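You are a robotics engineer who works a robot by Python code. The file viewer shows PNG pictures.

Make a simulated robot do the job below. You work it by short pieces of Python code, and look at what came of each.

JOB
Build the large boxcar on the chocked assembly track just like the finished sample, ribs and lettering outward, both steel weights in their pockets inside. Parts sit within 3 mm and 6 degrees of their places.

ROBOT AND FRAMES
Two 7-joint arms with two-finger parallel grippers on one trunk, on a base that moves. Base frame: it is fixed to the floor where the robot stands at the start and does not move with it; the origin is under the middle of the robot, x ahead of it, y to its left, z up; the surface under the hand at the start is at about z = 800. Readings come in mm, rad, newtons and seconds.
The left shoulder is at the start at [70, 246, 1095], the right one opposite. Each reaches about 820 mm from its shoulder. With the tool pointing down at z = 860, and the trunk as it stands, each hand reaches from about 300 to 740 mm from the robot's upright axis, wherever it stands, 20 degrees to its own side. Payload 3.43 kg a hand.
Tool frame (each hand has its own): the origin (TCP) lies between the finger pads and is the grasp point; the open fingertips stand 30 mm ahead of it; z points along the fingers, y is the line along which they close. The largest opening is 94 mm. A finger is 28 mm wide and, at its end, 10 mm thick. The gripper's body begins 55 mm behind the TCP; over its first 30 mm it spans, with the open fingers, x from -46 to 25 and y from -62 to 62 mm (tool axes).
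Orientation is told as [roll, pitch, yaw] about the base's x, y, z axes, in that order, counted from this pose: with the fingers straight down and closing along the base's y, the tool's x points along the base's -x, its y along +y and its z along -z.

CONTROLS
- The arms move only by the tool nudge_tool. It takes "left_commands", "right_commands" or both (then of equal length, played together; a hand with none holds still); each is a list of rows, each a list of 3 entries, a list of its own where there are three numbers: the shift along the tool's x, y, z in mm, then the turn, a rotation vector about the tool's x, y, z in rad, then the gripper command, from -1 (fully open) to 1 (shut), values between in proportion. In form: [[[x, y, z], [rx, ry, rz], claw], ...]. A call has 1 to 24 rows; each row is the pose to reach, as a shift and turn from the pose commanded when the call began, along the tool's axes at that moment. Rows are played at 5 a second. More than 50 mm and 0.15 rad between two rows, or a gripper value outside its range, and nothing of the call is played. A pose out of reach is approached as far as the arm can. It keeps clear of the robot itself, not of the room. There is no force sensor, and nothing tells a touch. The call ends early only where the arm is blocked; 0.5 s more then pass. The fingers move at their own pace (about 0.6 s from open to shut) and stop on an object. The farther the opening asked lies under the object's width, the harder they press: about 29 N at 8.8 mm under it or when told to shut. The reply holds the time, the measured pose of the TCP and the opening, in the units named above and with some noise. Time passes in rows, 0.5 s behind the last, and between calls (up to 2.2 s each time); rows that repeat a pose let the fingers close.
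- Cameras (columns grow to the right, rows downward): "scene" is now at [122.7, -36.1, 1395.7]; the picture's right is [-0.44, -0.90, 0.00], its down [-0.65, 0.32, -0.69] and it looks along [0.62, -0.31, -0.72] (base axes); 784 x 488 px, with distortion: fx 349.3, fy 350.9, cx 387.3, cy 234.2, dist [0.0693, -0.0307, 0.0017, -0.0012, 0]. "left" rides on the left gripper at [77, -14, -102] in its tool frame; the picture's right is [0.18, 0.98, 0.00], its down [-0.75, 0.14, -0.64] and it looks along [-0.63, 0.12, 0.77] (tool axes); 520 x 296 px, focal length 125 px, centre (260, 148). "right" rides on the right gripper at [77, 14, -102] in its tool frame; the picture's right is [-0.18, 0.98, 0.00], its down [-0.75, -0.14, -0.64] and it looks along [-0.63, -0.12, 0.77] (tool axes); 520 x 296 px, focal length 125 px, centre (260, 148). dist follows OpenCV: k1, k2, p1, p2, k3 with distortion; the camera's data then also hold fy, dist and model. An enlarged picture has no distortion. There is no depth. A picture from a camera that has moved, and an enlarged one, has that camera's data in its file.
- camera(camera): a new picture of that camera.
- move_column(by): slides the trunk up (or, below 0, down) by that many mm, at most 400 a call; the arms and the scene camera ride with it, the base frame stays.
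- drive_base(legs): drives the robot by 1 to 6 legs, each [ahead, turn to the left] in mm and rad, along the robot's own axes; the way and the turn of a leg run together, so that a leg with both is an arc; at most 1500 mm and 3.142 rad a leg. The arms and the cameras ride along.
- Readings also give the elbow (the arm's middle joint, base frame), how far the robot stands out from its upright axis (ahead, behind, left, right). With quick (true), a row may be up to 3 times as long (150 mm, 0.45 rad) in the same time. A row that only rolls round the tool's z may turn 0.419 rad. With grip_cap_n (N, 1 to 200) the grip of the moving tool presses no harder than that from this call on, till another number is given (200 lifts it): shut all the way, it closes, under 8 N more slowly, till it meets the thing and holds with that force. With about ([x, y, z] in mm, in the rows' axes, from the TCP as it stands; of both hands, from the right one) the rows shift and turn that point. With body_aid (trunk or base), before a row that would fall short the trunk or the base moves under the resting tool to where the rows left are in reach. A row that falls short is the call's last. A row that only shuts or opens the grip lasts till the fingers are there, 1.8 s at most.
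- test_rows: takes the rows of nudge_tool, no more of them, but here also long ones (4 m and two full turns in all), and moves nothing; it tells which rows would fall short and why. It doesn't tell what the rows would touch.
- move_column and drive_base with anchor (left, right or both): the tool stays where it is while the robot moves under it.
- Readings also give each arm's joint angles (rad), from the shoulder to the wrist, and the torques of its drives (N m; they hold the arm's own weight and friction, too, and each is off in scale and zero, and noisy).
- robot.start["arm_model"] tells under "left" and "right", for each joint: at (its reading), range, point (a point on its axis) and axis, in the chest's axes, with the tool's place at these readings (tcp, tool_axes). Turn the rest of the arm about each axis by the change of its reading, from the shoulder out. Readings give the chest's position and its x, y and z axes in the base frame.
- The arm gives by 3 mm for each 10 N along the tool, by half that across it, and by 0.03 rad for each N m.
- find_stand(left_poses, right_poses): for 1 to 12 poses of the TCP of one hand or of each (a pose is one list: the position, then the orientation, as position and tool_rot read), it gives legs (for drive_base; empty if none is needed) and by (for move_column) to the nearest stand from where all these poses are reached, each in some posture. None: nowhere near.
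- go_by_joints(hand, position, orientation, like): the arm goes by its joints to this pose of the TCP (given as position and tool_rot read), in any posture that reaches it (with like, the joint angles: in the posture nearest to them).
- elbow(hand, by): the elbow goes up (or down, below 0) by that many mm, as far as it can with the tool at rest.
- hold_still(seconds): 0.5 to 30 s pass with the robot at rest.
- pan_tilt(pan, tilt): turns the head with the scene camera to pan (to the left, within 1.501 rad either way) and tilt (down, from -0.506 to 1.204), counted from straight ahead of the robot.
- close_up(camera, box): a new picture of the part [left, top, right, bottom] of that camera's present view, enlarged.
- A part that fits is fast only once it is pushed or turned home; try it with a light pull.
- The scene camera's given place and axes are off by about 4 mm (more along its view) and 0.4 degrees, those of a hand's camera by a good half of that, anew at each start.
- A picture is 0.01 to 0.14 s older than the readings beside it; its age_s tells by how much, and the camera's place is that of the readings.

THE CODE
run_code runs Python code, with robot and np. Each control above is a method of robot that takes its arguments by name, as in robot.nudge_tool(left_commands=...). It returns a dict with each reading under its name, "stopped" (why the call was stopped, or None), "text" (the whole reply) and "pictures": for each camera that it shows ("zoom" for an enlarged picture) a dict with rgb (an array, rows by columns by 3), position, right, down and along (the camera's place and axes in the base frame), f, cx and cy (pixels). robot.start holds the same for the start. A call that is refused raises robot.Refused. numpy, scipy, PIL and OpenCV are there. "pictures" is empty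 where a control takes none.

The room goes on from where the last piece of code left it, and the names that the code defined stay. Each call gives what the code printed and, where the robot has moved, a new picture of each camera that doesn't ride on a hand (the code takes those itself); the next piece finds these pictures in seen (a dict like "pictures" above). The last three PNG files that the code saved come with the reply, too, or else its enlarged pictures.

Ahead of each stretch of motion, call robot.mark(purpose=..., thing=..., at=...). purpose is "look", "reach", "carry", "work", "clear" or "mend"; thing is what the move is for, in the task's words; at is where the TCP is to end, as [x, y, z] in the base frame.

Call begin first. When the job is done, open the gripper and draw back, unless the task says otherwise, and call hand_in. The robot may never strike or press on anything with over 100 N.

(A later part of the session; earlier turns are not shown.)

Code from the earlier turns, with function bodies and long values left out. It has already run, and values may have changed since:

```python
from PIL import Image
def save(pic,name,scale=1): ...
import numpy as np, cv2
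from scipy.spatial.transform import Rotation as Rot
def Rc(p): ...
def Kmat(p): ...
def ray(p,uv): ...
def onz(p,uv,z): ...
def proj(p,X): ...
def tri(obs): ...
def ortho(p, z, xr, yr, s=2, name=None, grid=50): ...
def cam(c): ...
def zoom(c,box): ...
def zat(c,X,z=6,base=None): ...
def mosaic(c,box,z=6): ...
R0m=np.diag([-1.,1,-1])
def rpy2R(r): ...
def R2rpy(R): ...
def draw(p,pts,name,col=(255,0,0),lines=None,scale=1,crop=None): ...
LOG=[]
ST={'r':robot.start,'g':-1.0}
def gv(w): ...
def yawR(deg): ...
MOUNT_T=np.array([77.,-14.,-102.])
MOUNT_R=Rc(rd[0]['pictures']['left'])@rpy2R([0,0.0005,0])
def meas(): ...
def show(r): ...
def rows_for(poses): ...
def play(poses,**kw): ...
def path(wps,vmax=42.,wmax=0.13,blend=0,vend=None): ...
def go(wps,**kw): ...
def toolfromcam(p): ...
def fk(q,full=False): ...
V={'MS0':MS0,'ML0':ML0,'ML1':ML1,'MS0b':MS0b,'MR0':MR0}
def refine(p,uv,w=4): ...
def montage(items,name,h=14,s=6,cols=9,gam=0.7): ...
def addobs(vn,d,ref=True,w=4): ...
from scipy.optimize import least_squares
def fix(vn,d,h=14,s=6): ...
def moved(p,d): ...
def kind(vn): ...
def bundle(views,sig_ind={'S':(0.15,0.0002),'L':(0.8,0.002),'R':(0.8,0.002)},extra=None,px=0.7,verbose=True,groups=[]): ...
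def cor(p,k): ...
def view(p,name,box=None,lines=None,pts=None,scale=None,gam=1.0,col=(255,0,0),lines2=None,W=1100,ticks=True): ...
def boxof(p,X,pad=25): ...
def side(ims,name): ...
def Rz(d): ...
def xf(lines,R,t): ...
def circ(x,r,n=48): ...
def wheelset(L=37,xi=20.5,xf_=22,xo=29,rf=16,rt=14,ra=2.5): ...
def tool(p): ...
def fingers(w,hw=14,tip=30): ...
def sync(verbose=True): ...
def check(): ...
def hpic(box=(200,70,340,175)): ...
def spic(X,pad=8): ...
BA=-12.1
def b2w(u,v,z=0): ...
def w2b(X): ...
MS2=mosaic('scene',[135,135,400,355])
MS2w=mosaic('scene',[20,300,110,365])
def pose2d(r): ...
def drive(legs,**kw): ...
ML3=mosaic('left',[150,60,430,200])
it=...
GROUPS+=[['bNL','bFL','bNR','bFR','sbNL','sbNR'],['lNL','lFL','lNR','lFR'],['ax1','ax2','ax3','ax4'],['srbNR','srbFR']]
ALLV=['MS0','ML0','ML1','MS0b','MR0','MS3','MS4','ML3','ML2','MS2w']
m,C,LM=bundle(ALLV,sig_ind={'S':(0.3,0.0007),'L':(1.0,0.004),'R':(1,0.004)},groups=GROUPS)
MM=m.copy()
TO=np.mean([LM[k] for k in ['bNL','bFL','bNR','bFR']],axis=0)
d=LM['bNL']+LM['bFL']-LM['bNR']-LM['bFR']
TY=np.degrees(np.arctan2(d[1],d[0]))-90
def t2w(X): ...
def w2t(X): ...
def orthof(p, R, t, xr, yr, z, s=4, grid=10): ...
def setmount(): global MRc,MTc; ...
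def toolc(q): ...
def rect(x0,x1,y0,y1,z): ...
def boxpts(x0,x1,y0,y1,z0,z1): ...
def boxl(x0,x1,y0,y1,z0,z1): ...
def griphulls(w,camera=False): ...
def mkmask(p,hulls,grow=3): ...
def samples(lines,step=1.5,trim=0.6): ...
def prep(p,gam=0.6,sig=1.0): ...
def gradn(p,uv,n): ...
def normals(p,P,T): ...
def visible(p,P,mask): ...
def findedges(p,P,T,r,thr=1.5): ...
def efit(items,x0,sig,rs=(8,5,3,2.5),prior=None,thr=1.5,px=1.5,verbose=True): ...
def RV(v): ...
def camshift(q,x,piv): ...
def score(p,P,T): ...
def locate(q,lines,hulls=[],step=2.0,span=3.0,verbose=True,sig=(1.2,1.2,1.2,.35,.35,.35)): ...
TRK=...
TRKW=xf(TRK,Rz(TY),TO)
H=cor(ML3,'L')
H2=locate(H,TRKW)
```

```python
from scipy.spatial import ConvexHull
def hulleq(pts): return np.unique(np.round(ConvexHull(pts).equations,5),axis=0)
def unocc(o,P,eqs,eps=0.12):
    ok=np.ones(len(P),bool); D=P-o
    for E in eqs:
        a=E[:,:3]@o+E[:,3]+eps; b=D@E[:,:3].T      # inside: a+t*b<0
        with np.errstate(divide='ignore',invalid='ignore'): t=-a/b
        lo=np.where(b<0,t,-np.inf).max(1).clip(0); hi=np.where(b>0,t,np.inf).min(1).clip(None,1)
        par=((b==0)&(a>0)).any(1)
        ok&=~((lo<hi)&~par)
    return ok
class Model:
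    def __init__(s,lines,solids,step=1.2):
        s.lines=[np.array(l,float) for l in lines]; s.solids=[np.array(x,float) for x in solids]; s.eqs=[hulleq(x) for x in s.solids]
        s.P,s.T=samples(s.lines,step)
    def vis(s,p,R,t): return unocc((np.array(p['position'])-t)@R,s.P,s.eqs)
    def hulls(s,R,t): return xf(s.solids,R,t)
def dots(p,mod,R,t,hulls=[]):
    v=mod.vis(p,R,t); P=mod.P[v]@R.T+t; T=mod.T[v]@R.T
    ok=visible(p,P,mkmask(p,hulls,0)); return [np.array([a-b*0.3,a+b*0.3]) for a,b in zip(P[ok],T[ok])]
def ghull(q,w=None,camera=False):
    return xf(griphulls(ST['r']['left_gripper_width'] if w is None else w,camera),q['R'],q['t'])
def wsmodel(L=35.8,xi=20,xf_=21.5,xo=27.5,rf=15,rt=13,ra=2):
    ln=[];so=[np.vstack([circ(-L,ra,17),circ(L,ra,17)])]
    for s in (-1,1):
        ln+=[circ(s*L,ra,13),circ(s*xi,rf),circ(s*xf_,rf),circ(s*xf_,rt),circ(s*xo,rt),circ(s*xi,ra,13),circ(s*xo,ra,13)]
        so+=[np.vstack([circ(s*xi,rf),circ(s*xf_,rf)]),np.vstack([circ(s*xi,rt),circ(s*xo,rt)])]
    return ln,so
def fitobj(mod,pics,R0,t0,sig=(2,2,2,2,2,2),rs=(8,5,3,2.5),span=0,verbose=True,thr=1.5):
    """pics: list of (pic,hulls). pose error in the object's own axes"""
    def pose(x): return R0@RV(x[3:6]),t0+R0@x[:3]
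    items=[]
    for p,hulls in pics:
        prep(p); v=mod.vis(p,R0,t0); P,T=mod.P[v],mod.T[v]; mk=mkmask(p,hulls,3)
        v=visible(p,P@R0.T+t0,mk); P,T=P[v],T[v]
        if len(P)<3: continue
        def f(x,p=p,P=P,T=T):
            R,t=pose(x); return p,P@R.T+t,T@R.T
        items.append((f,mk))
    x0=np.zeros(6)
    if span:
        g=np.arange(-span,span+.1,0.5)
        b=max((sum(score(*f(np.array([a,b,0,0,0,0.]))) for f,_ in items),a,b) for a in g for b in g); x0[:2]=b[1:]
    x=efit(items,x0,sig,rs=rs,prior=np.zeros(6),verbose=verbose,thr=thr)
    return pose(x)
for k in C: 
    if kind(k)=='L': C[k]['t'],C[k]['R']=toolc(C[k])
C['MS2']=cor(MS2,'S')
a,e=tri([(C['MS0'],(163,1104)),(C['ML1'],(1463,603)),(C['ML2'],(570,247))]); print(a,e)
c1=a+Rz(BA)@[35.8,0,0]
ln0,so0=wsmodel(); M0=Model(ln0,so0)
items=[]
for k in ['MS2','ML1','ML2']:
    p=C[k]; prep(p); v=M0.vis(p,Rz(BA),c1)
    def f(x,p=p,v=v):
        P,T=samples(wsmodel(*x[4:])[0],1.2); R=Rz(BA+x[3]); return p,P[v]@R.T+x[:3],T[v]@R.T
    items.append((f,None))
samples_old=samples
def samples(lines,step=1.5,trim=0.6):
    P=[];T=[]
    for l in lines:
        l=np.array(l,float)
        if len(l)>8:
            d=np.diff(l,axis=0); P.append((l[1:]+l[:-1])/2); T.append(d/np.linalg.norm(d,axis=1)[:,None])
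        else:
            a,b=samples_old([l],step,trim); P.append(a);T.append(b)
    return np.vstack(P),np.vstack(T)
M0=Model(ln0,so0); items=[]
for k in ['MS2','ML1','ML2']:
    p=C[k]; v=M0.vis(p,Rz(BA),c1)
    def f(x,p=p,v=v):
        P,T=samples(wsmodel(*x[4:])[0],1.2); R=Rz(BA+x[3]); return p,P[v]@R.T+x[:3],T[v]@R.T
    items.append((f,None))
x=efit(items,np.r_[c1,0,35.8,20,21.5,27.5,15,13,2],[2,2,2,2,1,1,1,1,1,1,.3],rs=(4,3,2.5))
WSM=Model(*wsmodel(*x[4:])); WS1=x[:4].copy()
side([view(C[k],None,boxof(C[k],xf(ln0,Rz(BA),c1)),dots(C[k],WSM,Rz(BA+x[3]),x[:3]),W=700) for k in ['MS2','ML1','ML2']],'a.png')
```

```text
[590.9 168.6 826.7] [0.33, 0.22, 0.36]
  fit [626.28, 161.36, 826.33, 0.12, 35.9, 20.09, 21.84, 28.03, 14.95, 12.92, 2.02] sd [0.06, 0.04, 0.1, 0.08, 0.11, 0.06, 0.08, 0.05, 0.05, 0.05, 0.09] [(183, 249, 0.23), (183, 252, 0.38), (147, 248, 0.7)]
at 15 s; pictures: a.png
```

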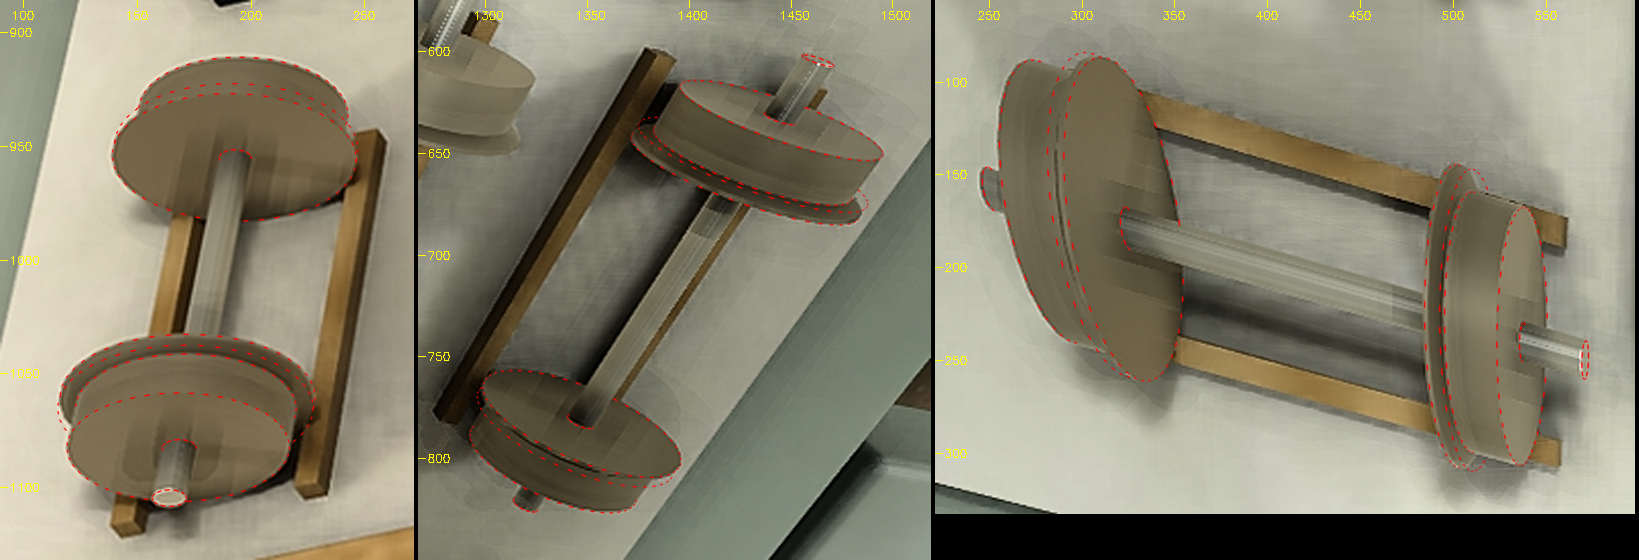

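```python
def wsmodel(L=36,xi=20,xf_=22,xo=28,rf=15,rt=13,ra=2):
    ln=[];so=[np.vstack([circ(-L,ra,17),circ(L,ra,17)])]
    for s in (-1,1):
        ln+=[circ(s*L,ra,13),circ(s*xi,rf),circ(s*xf_,rt),circ(s*xo,rt),circ(s*xi,ra,13),circ(s*xo,ra,13)]
        so+=[np.vstack([circ(s*xi,rf),circ(s*xf_,rt)]),np.vstack([circ(s*xi,rt),circ(s*xo,rt)])]
    return ln,so
WSM=Model(*wsmodel())
WPOS={}
for i,dv in ((1,0),(2,-50),(3,-100)):
    R,t=fitobj(WSM,[(C['MS2'],[]),(C['ML1'],ghull(C['ML1'],40)),(C['ML0'],ghull(C['ML0'],94))],Rz(BA),WS1[:3]+b2w(0,dv),sig=(2,2,1,.01,.3,1),span=2)
    WPOS[i]=t; print(i,t,w2b(t))
def inhand(mod,Hq,Sq,Rg,tg,sig,w=None,extra=[],**kw):
    pics=[(Hq,ghull(Hq,w))]+([(Sq,ghull(Hq,w,True))] if Sq is not None else [])
    R,t=fitobj(mod,pics,Hq['R']@Rg,Hq['t']+Hq['R']@np.array(tg,float),sig=sig,**kw)
    Rg2,tg2=Hq['R'].T@R,Hq['R'].T@(t-Hq['t'])
    print('  in hand',np.round(tg2,2).tolist(),np.round(np.degrees(Rot.from_matrix(Rg.T@Rg2).as_rotvec()),2).tolist())
    return Rg2,tg2
G=inhand(WSM,C['ML3'],C['MS4'],R0m,(1.5,-0.2,24.4),(2,1,2,.01,2,1))
G2=inhand(WSM,C['ML2'],C['MS2w'],R0m,(1.5,-0.2,24.4),(2,1,2,.01,2,1))
def toolfor(Robj,tobj,G,Rtool=None):
    R=Robj@G[0].T if Rtool is None else Rtool
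    return np.array(tobj,float)-R@G[1],R
pg,Rg=toolfor(None,t2w((0,-121,21)),G,yawR(TY)); print(pg)
robot.mark(purpose='carry',thing='first wheelset',at=pg.tolist())
go([(pg+[0,0,50],Rg,None),(pg+[0,0,11],Rg,None)],blend=0.6,vmax=35)
def trackedges(o):
    L=[rect(-62,62,-190,190,0),rect(-61,-44,-95,95,0.2)]; o=w2t(o)
    for k in range(-8,9):
        for s in (-1,1):
            z=0 if (o[1]-(22*k+4*s))*s>0 else 2
            L+=[np.array([(-19,22*k+4*s,z),(15,22*k+4*s,z)]),np.array([(-39.5,22*k+4*s,z),(-30,22*k+4*s,z)])]
        for s in (-1,1):
            z=0 if (o[0]-40*s)*s>0 else 2
            L.append(np.array([(40*s,22*k-4,z),(40*s,22*k+4,z)]))
    for a,b in [(-186,-137),(-53,53),(137,186)]:
        for x in (-26,-22.5,22.5,26): L.append(np.array([(x,a,8),(x,b,8)]))
    return xf(L,Rz(TY),TO)
PLACED=[]
def lookB(mod,G,box=(150,50,370,180),name='a.png',sig=(1,1,1,.01,1,1),pad=14,extra=[]):
    Hq=hpic(box); Hq['w']=ST['r']['left_gripper_width']; raw=Hq['t']
    hull=mod.hulls(Hq['R']@G[0],Hq['t']+Hq['R']@G[1]) if mod else []
    Hq=locate(Hq,trackedges(Hq['position']),hull+PLACED+extra)
    print('tool',w2t(Hq['t']),'tilt',np.round(np.degrees(R2rpy(Rz(-TY)@Hq['R'])),2).tolist(),'reading off',Hq['t']-raw,'vs aim',Hq['t']-ST['cp'])
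    return Hq
H=lookB(WSM,G)
Ro,to=H['R']@G[0],H['t']+H['R']@G[1]; print('part',w2t(to))
Sx=spic(WSM.hulls(Ro,to),14)
G=inhand(WSM,H,Sx,G[0],G[1],(1,1,1,.01,1,1))
Ro,to=H['R']@G[0],H['t']+H['R']@G[1]; print('part',w2t(to),np.degrees(Rot.from_matrix(Rz(-TY)@Ro).as_rotvec()))
side([view(H,None,(350,100,1100,650),dots(H,WSM,Ro,to,ghull(H)),lines2=trackedges(H['position']),W=1000),view(Sx,None,None,dots(Sx,WSM,Ro,to,ghull(H,None,True)),lines2=trackedges(Sx['position']),W=800)],'a.png')
```

```text
fit [-0.17, -0.13, 0.13, -0.0, 0.1, 0.13] sd [0.06, 0.09, 0.13, 0.01, 0.12, 0.1] [(170, 210, 0.25), (187, 220, 0.31), (189, 222, 0.32)]
1 [626.1 161.3 826.5] [578.4 288.9 826.5]
  fit [-0.08, -0.14, 0.19, -0.0, 0.1, 0.14] sd [0.07, 0.08, 0.14, 0.01, 0.12, 0.11] [(169, 210, 0.29), (181, 221, 0.28), (184, 222, 0.34)]
2 [615.7 112.4 826.5] [578.5 238.9 826.5]
  fit [-0.0, -0.18, 0.25, -0.0, 0.11, 0.12] sd [0.07, 0.07, 0.15, 0.01, 0.13, 0.11] [(165, 210, 0.32), (133, 149, 0.28), (182, 222, 0.27)]
3 [605.3  63.4 826.6] [578.5 188.9 826.6]
  fit [0.04, -0.08, 0.15, 0.0, -0.24, -0.16] sd [0.06, 0.1, 0.16, 0.01, 0.21, 0.19] [(86, 100, 0.24), (109, 125, 0.25)]
  in hand [1.46, -0.28, 24.25] [0.0, -0.24, -0.16]
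  fit [-0.02, -0.17, 0.21, 0.0, -0.26, -0.29] sd [0.06, 0.09, 0.15, 0.01, 0.23, 0.17] [(83, 100, 0.25), (90, 113, 0.39)]
  in hand [1.52, -0.37, 24.19] [0.0, -0.26, -0.29]
[ 430.5 -913.4  862.1]
t 17.2 stop None pos [427.9, -915.1, 871.0] rot [-0.34, 0.0, -5.21] w 2.8 base [99.9, -301.7, -1.559] chest [99.6, -302.1, 1094.7]
  q [2.154, 0.11, -0.084, 1.189, 0.318, -1.119, 1.63] tq [18.82, -2.69, -1.14, -5.7, -0.01, -0.11, -0.11] elb [381.7, -621.1, 1230.9]
  fit [-1.03, 1.2, 0.32, -0.06, 0.06, 0.02] sd [0.13, 0.09, 0.05, 0.03, 0.05, 0.02] [(1019, 1052, 0.11)]
tool [  -1.5 -122.2   54.1] tilt [-0.43, 0.07, -0.05] reading off [-1.1  1.1  0.3] vs aim [-3.  -1.2 -2.1]
part [  -3.  -122.6   29.9]
  fit [-0.11, 0.07, 0.46, 0.0, -0.09, 0.11] sd [0.07, 0.12, 0.21, 0.01, 0.26, 0.24] [(86, 99, 0.4), (96, 125, 0.67)]
  in hand [1.57, -0.21, 23.79] [0.0, -0.09, 0.11]
part [  -3.1 -122.5   30.3] [-0.4 -0.3 -0.1]
at 17 s; pictures: scene, a.png
```

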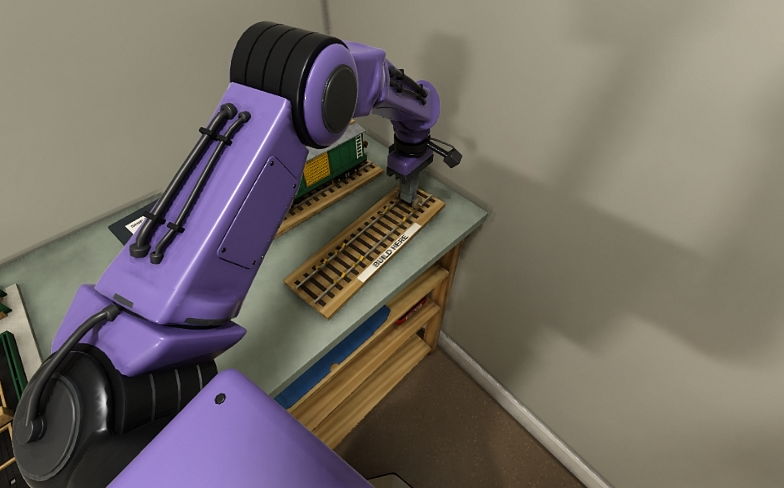

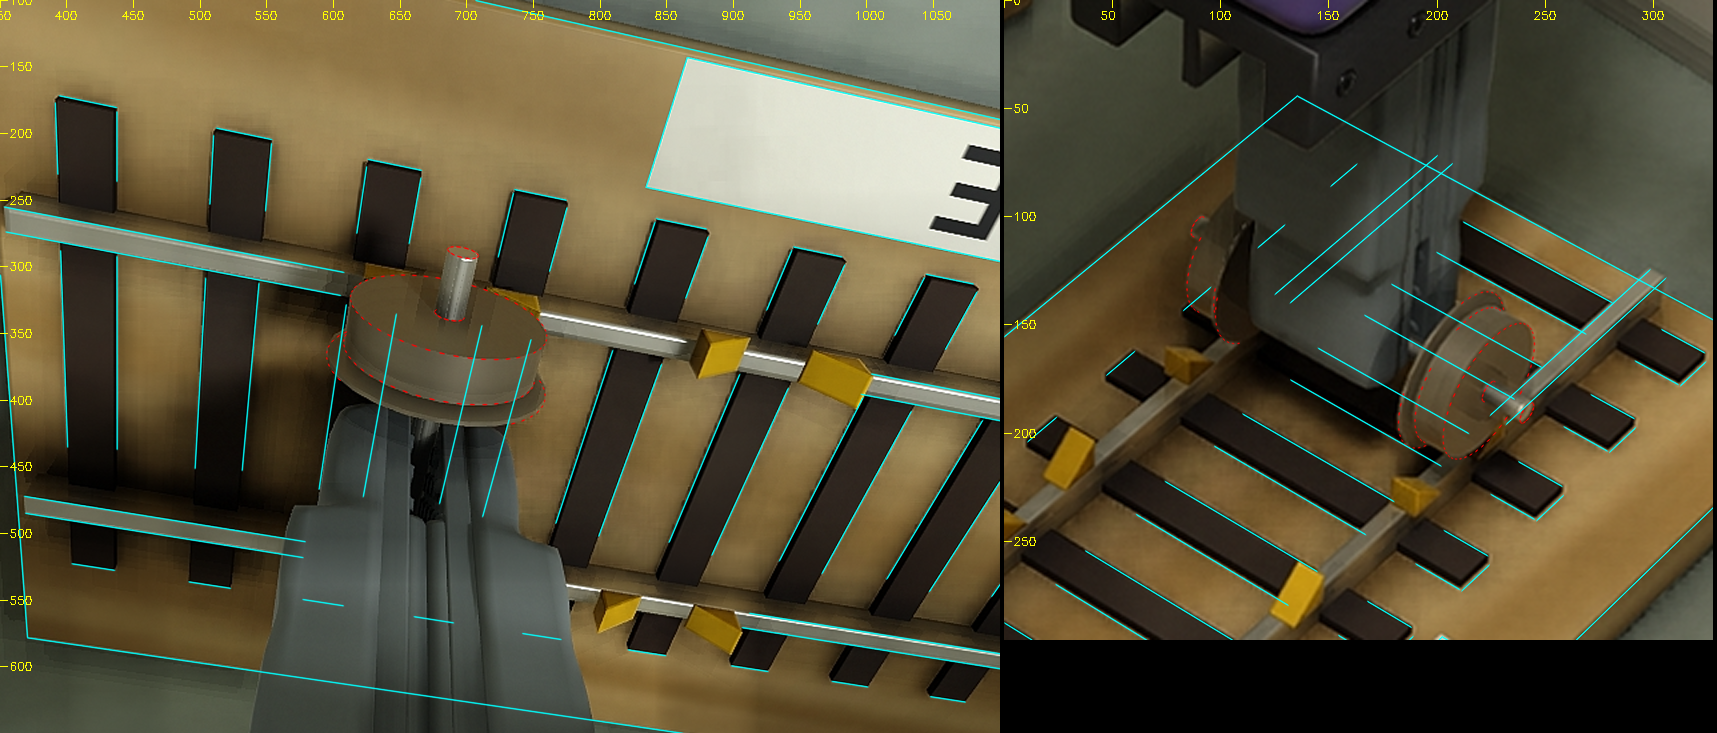

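```python
def dw(d): return Rz(TY)@np.array(d,float)
p0=ST['cp'].copy()
play([(p0+dw((2.2,1.1,-1)),ST['cR'],1),(p0+dw((3.1,1.5,-4)),ST['cR'],1),(p0+dw((3.1,1.5,-7)),ST['cR'],1),(p0+dw((3.1,1.5,-8.4)),ST['cR'],1)])
def rep(mod,G,sig=(1,1,1,.01,1,1),crop=(350,100,1100,650),pad=14,gam=0.8):
    global H,Sx
    H=lookB(mod,G)
    Ro,to=H['R']@G[0],H['t']+H['R']@G[1]
    Sx=spic(mod.hulls(Ro,to),pad)
    G=inhand(mod,H,Sx,G[0],G[1],sig)
    Ro,to=H['R']@G[0],H['t']+H['R']@G[1]; print('PART',np.round(w2t(to),2).tolist(),np.round(np.degrees(Rot.from_matrix(Rz(-TY)@Ro).as_euler('xyz')),2).tolist())
    side([view(H,None,crop,dots(H,mod,Ro,to,ghull(H)),W=800,gam=gam),view(Sx,None,None,dots(Sx,mod,Ro,to,ghull(H,None,True)),W=700,gam=gam)],'a.png')
    return G,Ro,to
G,Ro,to=rep(WSM,G)
```

```text
t 18.3 stop None pos [431.8, -911.7, 864.0] rot [-0.34, 0.0, -5.1] w 2.8 base [99.9, -301.8, -1.559] chest [99.6, -302.1, 1094.6]
  q [2.145, 0.117, -0.087, 1.196, 0.311, -1.1, 1.616] tq [17.84, -2.88, -1.11, -5.63, 0.03, -0.13, -0.12] elb [385.1, -626.6, 1228.1]
  fit [-0.35, 1.49, -0.09, -0.09, 0.03, 0.02] sd [0.12, 0.08, 0.04, 0.03, 0.05, 0.02] [(996, 1027, 0.12)]
tool [   3.1 -119.4   46.9] tilt [-0.44, 0.09, -0.03] reading off [-0.4  1.3 -0.1] vs aim [-1.5 -0.1 -0.9]
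  fit [-0.1, -0.05, 0.2, 0.0, 0.07, -0.01] sd [0.08, 0.12, 0.21, 0.01, 0.26, 0.24] [(85, 98, 0.4), (99, 123, 0.62)]
  in hand [1.68, -0.26, 23.59] [0.0, 0.07, -0.01]
PART [1.34, -119.89, 23.36] [-0.44, -0.18, -0.09]
at 18 s; pictures: scene, a.png
```

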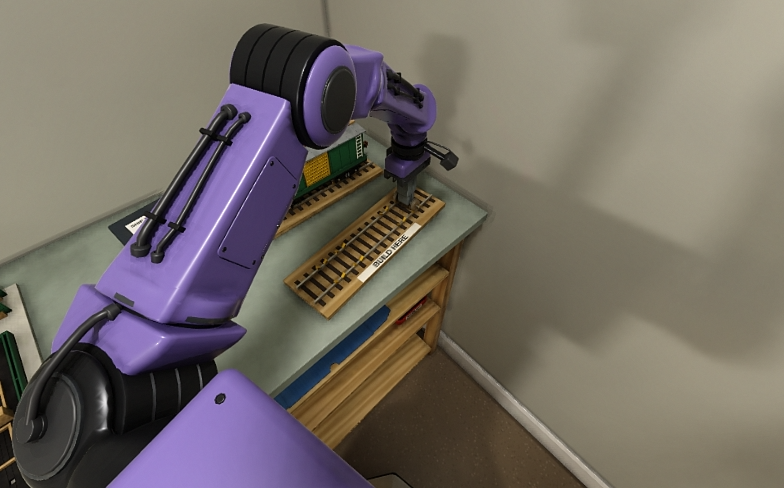

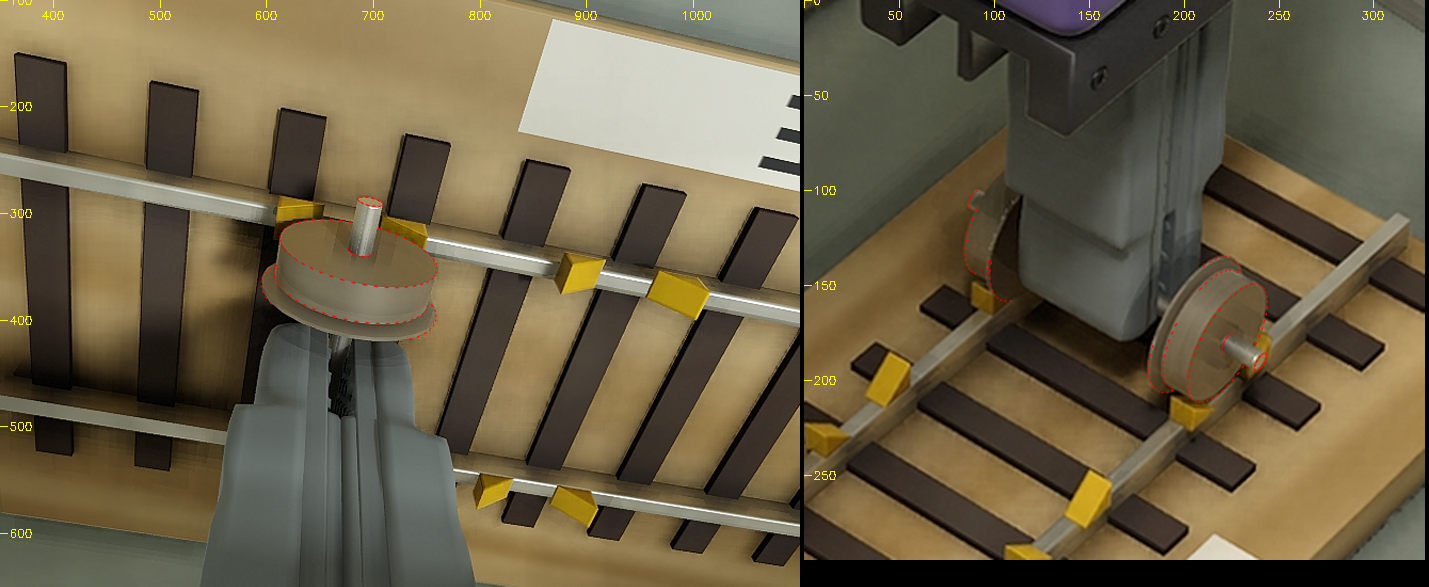

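```python
H=lookB(WSM,G)
print(LOG[-1]['left_joint angles'],LOG[-2]['left_joint angles'])
for r in LOG[-2:]:
    p,R=fk(r['left_joint angles']); c=np.array(r['chest position']); A=np.array(r['chest axes']).T
    print(w2t(A@p+c),w2t(r['left_position']),r['chest axes'])
print(w2t(ST['cp']))
```

```text
fit [-0.35, 1.49, -0.09, -0.09, 0.03, 0.02] sd [0.12, 0.08, 0.04, 0.03, 0.05, 0.02] [(998, 1027, 0.12)]
tool [   3.1 -119.4   46.9] tilt [-0.44, 0.09, -0.03] reading off [-0.4  1.3 -0.1] vs aim [-1.5 -0.1 -0.9]
[2.145, 0.117, -0.087, 1.196, 0.311, -1.1, 1.616] [2.154, 0.11, -0.084, 1.189, 0.318, -1.119, 1.63]
[  -0.9 -121.6   54.1] [  -0.9 -122.6   54.1] [[0.0104, -0.9999, -0.0003], [0.9999, 0.0104, -0.0001], [0.0001, -0.0003, 1.0]]
[   2.9 -119.    46.8] [   2.7 -118.9   47.1] [[0.0104, -0.9999, -0.0002], [0.9999, 0.0104, -0.0001], [0.0001, -0.0002, 1.0]]
[   4.6 -119.2   47.9]
at 18 s; pictures: 310_zoom.png, 311_zoom.png, 312_zoom.png
```

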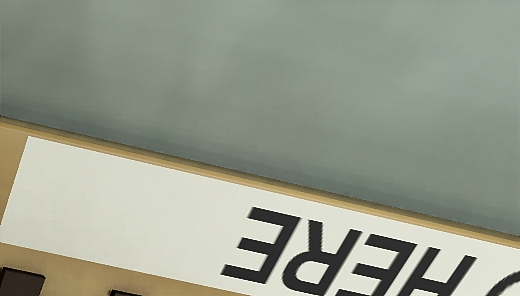

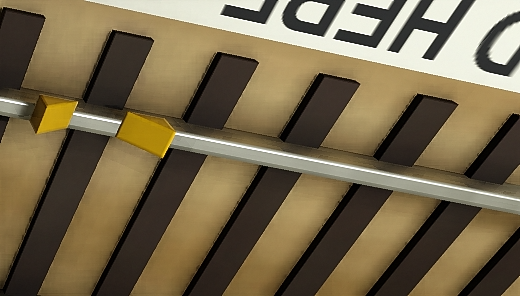

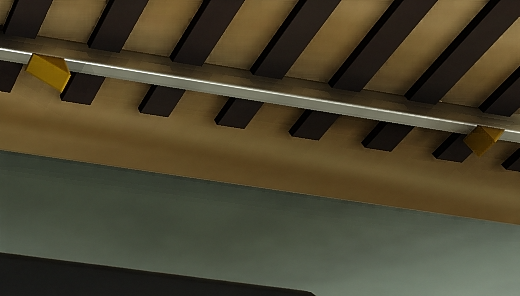

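```python
p0=ST['cp'].copy(); R=ST['cR']; p1=p0+dw((-1.3,-1.1,-2.1))
play([(p0+dw((-1.0,-0.8,-1)),R,1),(p1,R,1)])
H=lookB(WSM,G); print('part',w2t(H['t']+H['R']@G[1]))
robot.mark(purpose='clear',thing='first wheelset',at=(p1+[0,0,70]).tolist())
play([(p1,R,gv(16))]+path([(p1+[0,0,70],R,gv(16))],vmax=35)[0:0])
go([(p1+[0,0,70],R,gv(20))],vmax=35)
def seat(mod,R0,t0,sig,Hq=None,name='a.png',pad=14,gam=0.8,others=[],span=0,rs=(8,5,3,2.5)):
    global Sx
    Sx=spic(mod.hulls(R0,t0),pad)
    pics=[(Sx,(ghull(Hq,None,True) if Hq else [])+others)]+([(Hq,ghull(Hq)+others)] if Hq else [])
    R,t=fitobj(mod,pics,R0,t0,sig=sig,span=span,rs=rs)
    print('SEAT',np.round(w2t(t),2).tolist(),np.round(np.degrees(Rot.from_matrix(Rz(-TY)@R).as_euler('xyz')),2).tolist())
    side([view(p,None,boxof(p,mod.hulls(R,t),30),dots(p,mod,R,t,h),W=800,gam=gam) for p,h in pics],name)
    return R,t
H=lookB(None,None,extra=WSM.hulls(Rz(TY),t2w((0,-121,21))))
WSEAT={}; WSEAT[-121]=seat(WSM,Rz(TY),t2w((0,-121,21)),(2,2,2,.01,2,2),H)
```

```text
t 19.0 stop None pos [429.9, -913.7, 862.1] rot [-0.34, 0.0, -5.21] w 2.8 base [99.9, -301.8, -1.559] chest [99.6, -302.0, 1094.7]
  q [2.138, 0.115, -0.086, 1.189, 0.312, -1.1, 1.618] tq [17.12, -1.73, -1.09, -5.56, 0.0, -0.07, -0.12] elb [386.6, -625.2, 1223.8]
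  fit [-1.36, 0.39, -1.51, -0.08, 0.03, 0.06] sd [0.11, 0.08, 0.04, 0.03, 0.05, 0.02] [(983, 1022, 0.11)]
tool [   1.7 -120.7   45. ] tilt [-0.43, 0.1, -0.07] reading off [-1.4  0.2 -1.5] vs aim [-1.5 -0.2 -0.7]
part [   0.  -121.1   21.4]
t 19.6 stop None pos [429.8, -913.9, 861.6] rot [0.06, -0.23, -4.98] w 15.7 base [99.9, -301.8, -1.559] chest [99.5, -302.1, 1094.6]
  q [2.135, 0.112, -0.087, 1.183, 0.312, -1.107, 1.623] tq [18.03, -2.73, -1.35, -5.84, 0.01, -0.21, -0.05] elb [383.2, -625.2, 1224.3]
t 20.8 stop None pos [429.5, -913.4, 932.6] rot [-0.06, -0.23, -5.1] w 20.6 base [99.9, -301.8, -1.559] chest [99.5, -301.9, 1094.6]
  q [2.267, 0.106, -0.094, 1.19, 0.349, -1.257, 1.679] tq [17.11, -2.06, -1.11, -6.37, 0.12, -0.25, -0.04] elb [380.2, -609.8, 1257.4]
  fit [-0.62, 1.87, 0.08, -0.05, -0.03, -0.03] sd [0.24, 0.14, 0.08, 0.04, 0.07, 0.02] [(1244, 1297, 0.13)]
tool [   1.2 -120.7  115.3] tilt [-0.25, -0.35, -0.06] reading off [-0.6  1.8  0.1] vs aim [-2.1 -0.2 -0.5]
  fit [0.21, -0.36, 0.26, -0.0, 0.04, -0.21] sd [0.07, 0.08, 0.15, 0.01, 0.17, 0.15] [(151, 221, 0.63), (167, 190, 0.4)]
SEAT [0.21, -121.36, 21.26] [-0.0, 0.04, -0.21]
at 21 s; pictures: scene, a.png
```

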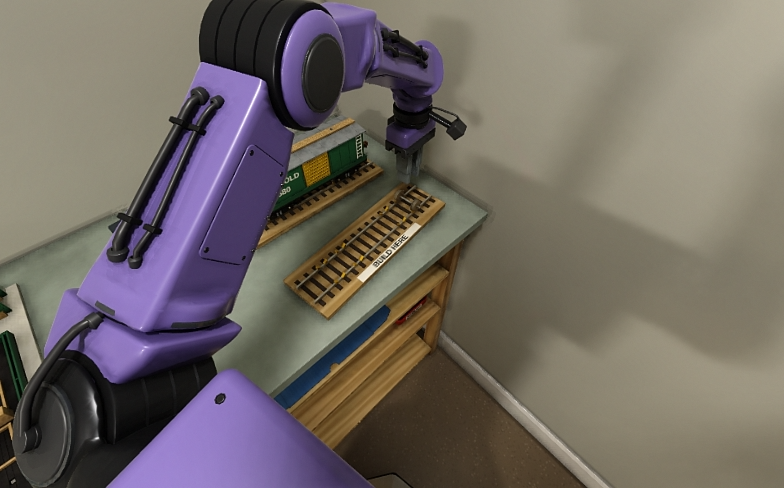

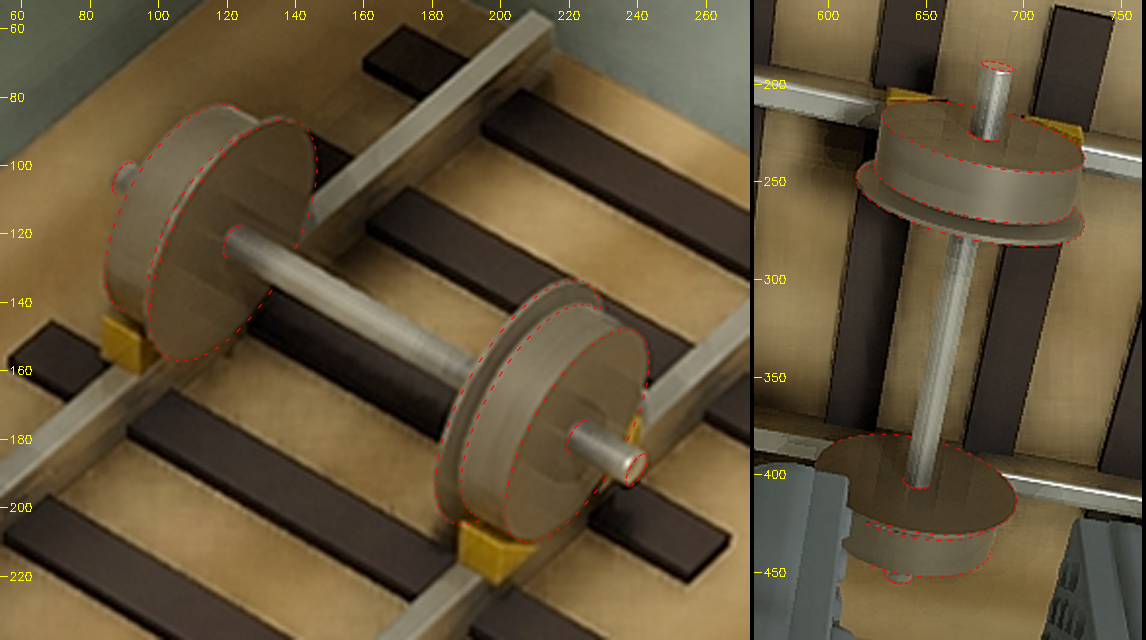

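```python
ST['cp']=ST['cp']+dw((-1.5,-0.2,-0.7))
PLACED+=WSM.hulls(*WSEAT[-121])
def yawof(R): return np.degrees(R2rpy(R)[2])
def wrap(a): return (a+180)%360-180
TURNGAIN=[1.0]
def plan_swing(head,p2,R2,zc,rmax=600,rise=45,f=0.5,fy=0.5,dyaw=None,drop=45,g=None,g2=None,dpos=(0,0)):
    """rise, draw in, pivot the base to the bench heading `head`, reach out to p2"""
    c,h=pose2d(ST['r']); c=np.r_[c,0]; h2=head+BA; c2=c+b2w(*dpos)
    a=Rz(-h)@(ST['cp']-c); b=Rz(-h2)@(np.array(p2)-c2)
    mid=a+(b-a)*f; rr=np.hypot(*mid[:2]); mid[:2]*=min(1,rmax/rr); mid[2]=zc
    ya=yawof(ST['cR'])-h; dy=wrap(yawof(R2)-h2-ya) if dyaw is None else dyaw+wrap(yawof(R2)-h2-ya-dyaw)
    w1=[(ST['cp']+[0,0,rise],None,None)] if rise else []
    w1+=[(Rz(h)@mid+c,yawR(ya+dy*fy+h),g)]
    print('robot frame: from',a,'mid',mid,'to',b,'yaw',round(wrap(ya)),'by',round(dy),'turn',round(h2-h,1))
    return w1,h2-h
def turn(d): return drive([[0,np.radians(d)*TURNGAIN[0]]])
def approach(p2,R2,drop=45,g=None,vmax=40,via=[],slow=0):
    p2=np.array(p2,float)
    ps=path(via+[(p2+[0,0,drop],R2,g),(p2+[0,0,slow],R2,g)],blend=0.6,vmax=vmax)
    if slow: ps+=[(p2+[0,0,slow*0.35],R2,ps[-1][2]),(p2,R2,ps[-1][2])]
    return play(ps)
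pg=WPOS[3]+[0,0,24]; Rg=yawR(-12)
w1,d=plan_swing(8,pg,Rg,965,rise=0)
robot.mark(purpose='reach',thing='second wheelset',at=pg.tolist())
go(w1); turn(d)
```

```text
robot frame: from [614.7 324.9 931.9] mid [499.9 331.8 965. ] to [478.4 400.5 850.6] yaw 84 by -92 turn 85.3
t 22.9 stop None pos [435.5, -798.7, 964.7] rot [-0.06, -0.29, -51.22] w 20.6 base [99.9, -301.8, -1.559] chest [99.7, -301.8, 1095.0]
  q [2.7, 0.278, -0.045, 1.773, -0.003, -1.073, 0.97] tq [12.76, -4.0, 0.84, -5.21, 0.05, -0.29, -0.1] elb [427.6, -515.7, 1334.9]
t 27.1 stop None pos [627.2, -16.1, 965.2] rot [0.0, -0.23, 33.17] w 20.6 base [100.6, -303.0, -0.094] chest [99.8, -300.7, 1096.5]
  q [2.698, 0.276, -0.047, 1.772, 0.0, -1.077, 0.972] tq [13.01, -4.84, 0.85, -5.1, 0.05, -0.26, -0.04] elb [342.9, 5.4, 1332.0]
  bench u,v [ 160.6 -273.1] heading 7.05
at 27 s; pictures: scene
```

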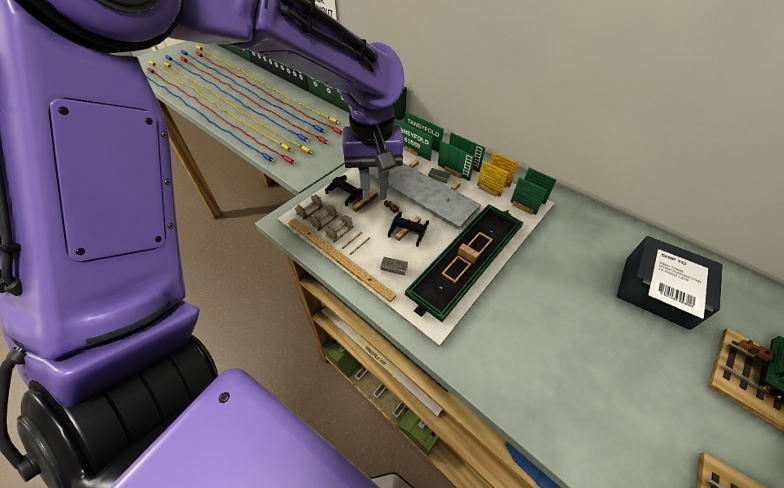

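```python
MS5=mosaic('scene',[275,100,565,345]); V['MS5']=MS5; save(MS5,'a.png')
ML5=mosaic('left',[120,40,420,200]); V['ML5']=ML5; save(ML5,'b.png')
```

```text
at 27 s; pictures: a.png, b.png
```

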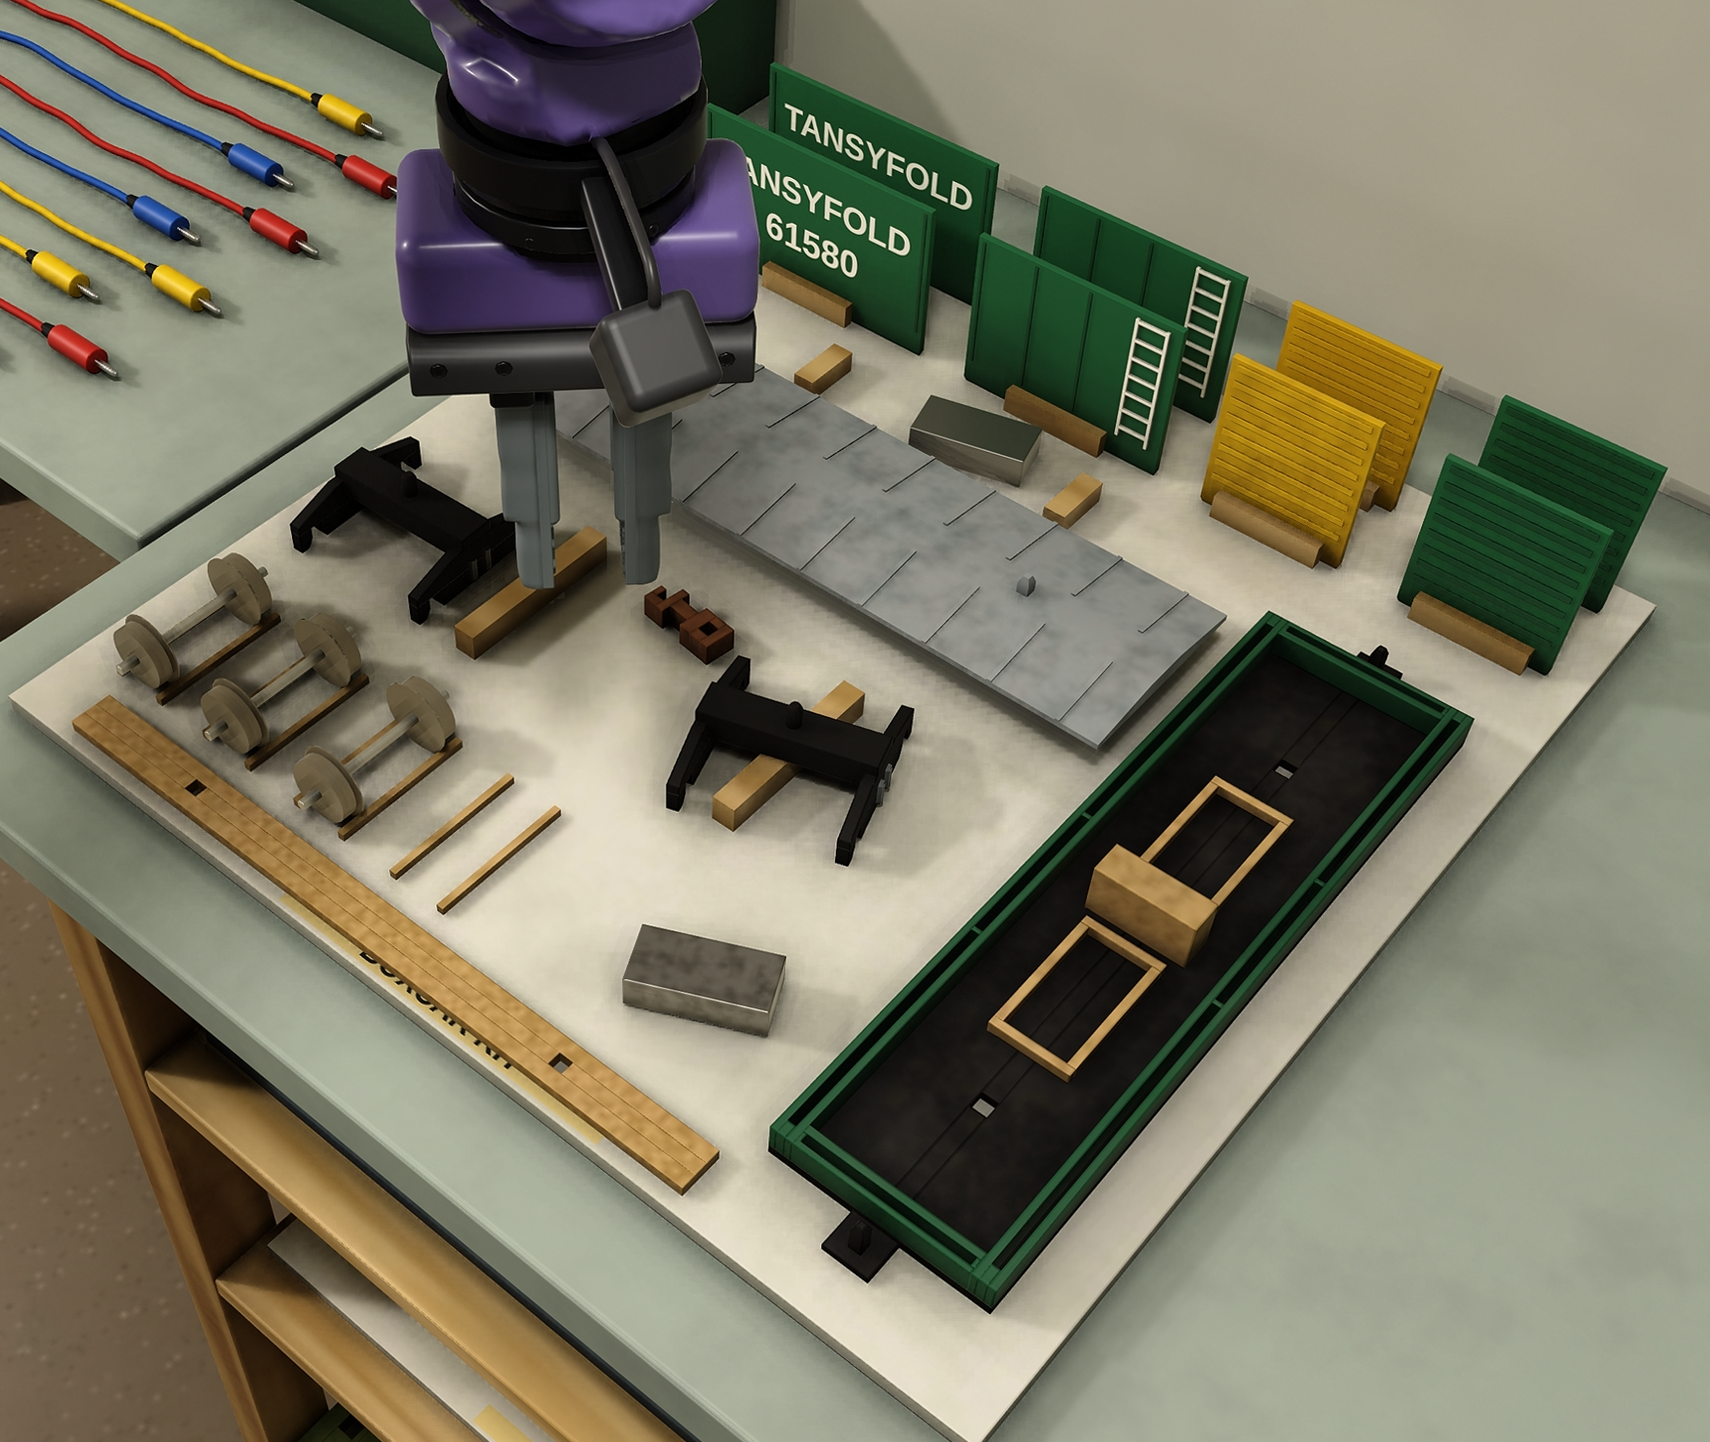

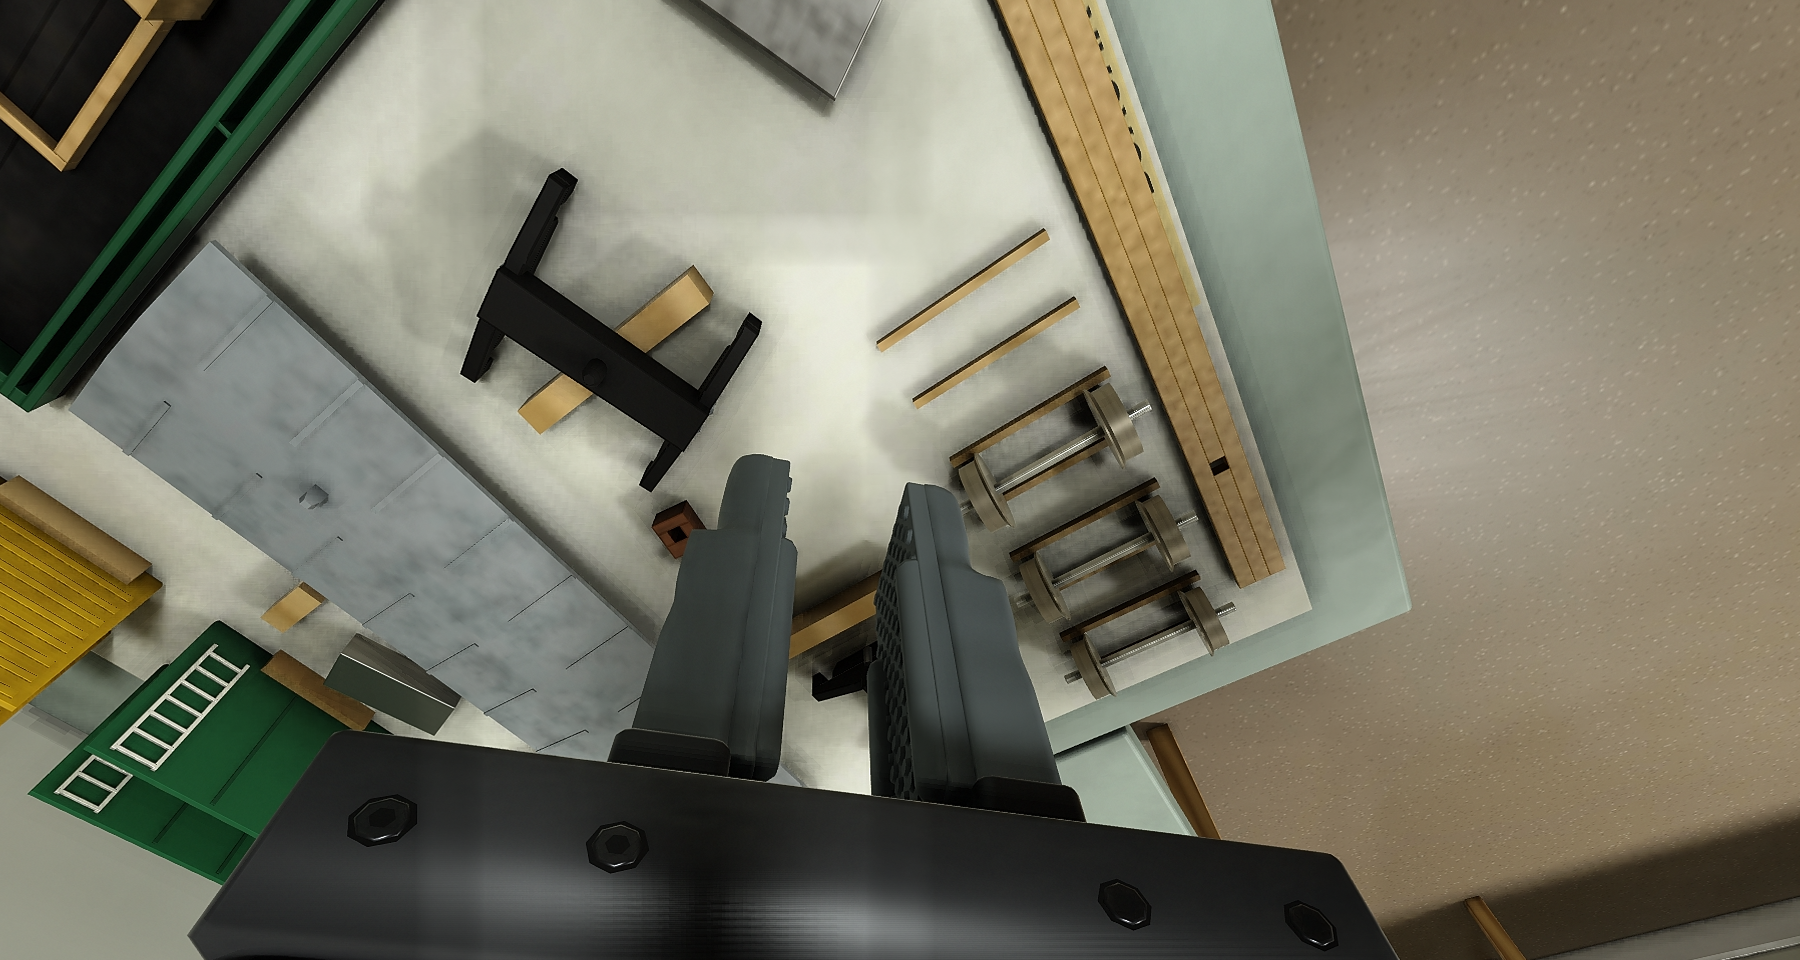

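```python
c5=cor(MS5,'S'); it=[]
for k in ['rbFR','rbNR','rbFL','rbNL','trNL','pkNR','pkNL','pkFR','pkFL','hdNR','hdNL','hdFR','hdFL','w1FL','w1NL','w1NR','w1FR','p2FR','p2FL','rimNL','rimNR','rimFR','s2NL','s2NR','s2FL','s2FR','cpFR']:
    uv=proj(c5,LM[k])[0]; it.append((k,c5,[uv]))
montage(it,'b.png',h=10,s=6,cols=9)
robot.mark(purpose='reach',thing='second wheelset',at=pg.tolist())
approach(pg,Rg,g=gv(20),slow=3)
def lookT(mod,R0,t0,sig=(2,2,2,.01,.3,.3),name='a.png',box=(200,60,340,170),gam=0.8,span=3):
    """where the part lies in the tool's axes"""
    global H
    H=hpic(box); H['w']=ST['r']['left_gripper_width']
    R,t=fitobj(mod,[(H,ghull(H))],R0,t0,sig=sig,span=span)
    g=H['R'].T@(t-H['t']); print('part in tool',np.round(g,2).tolist(),'yaw off',round(wrap(np.degrees(Rot.from_matrix(R@R0.T).as_rotvec()[2])),2),'tool vs aim',H['t']-ST['cp'],np.round(np.degrees(R2rpy(H['R'])),2).tolist())
    view(H,name,None,dots(H,mod,R,t,ghull(H)),W=800,gam=gam)
    return H['R'].T@R,g
G=lookT(WSM,Rz(-12),WPOS[3])
```

```text
t 29.9 stop None pos [606.2, 62.0, 850.6] rot [0.11, -0.11, -11.97] w 20.6 base [100.6, -303.0, -0.094] chest [100.2, -300.7, 1096.8]
  q [2.534, 0.627, -0.061, 1.799, -0.492, -0.866, 0.234] tq [12.05, -7.57, 3.08, -3.75, -0.01, -0.12, -0.03] elb [360.6, 94.7, 1268.0]
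  fit [-0.18, 0.21, -1.59, -0.0, 0.01, -0.06] sd [0.12, 0.09, 0.23, 0.01, 0.16, 0.17] [(113, 143, 0.33)]
part in tool [1.74, 1.95, 23.58] yaw off -0.06 tool vs aim [ 1.1 -2.  -2. ] [0.07, -0.04, -12.02]
at 30 s; pictures: scene, b.png, a.png
```

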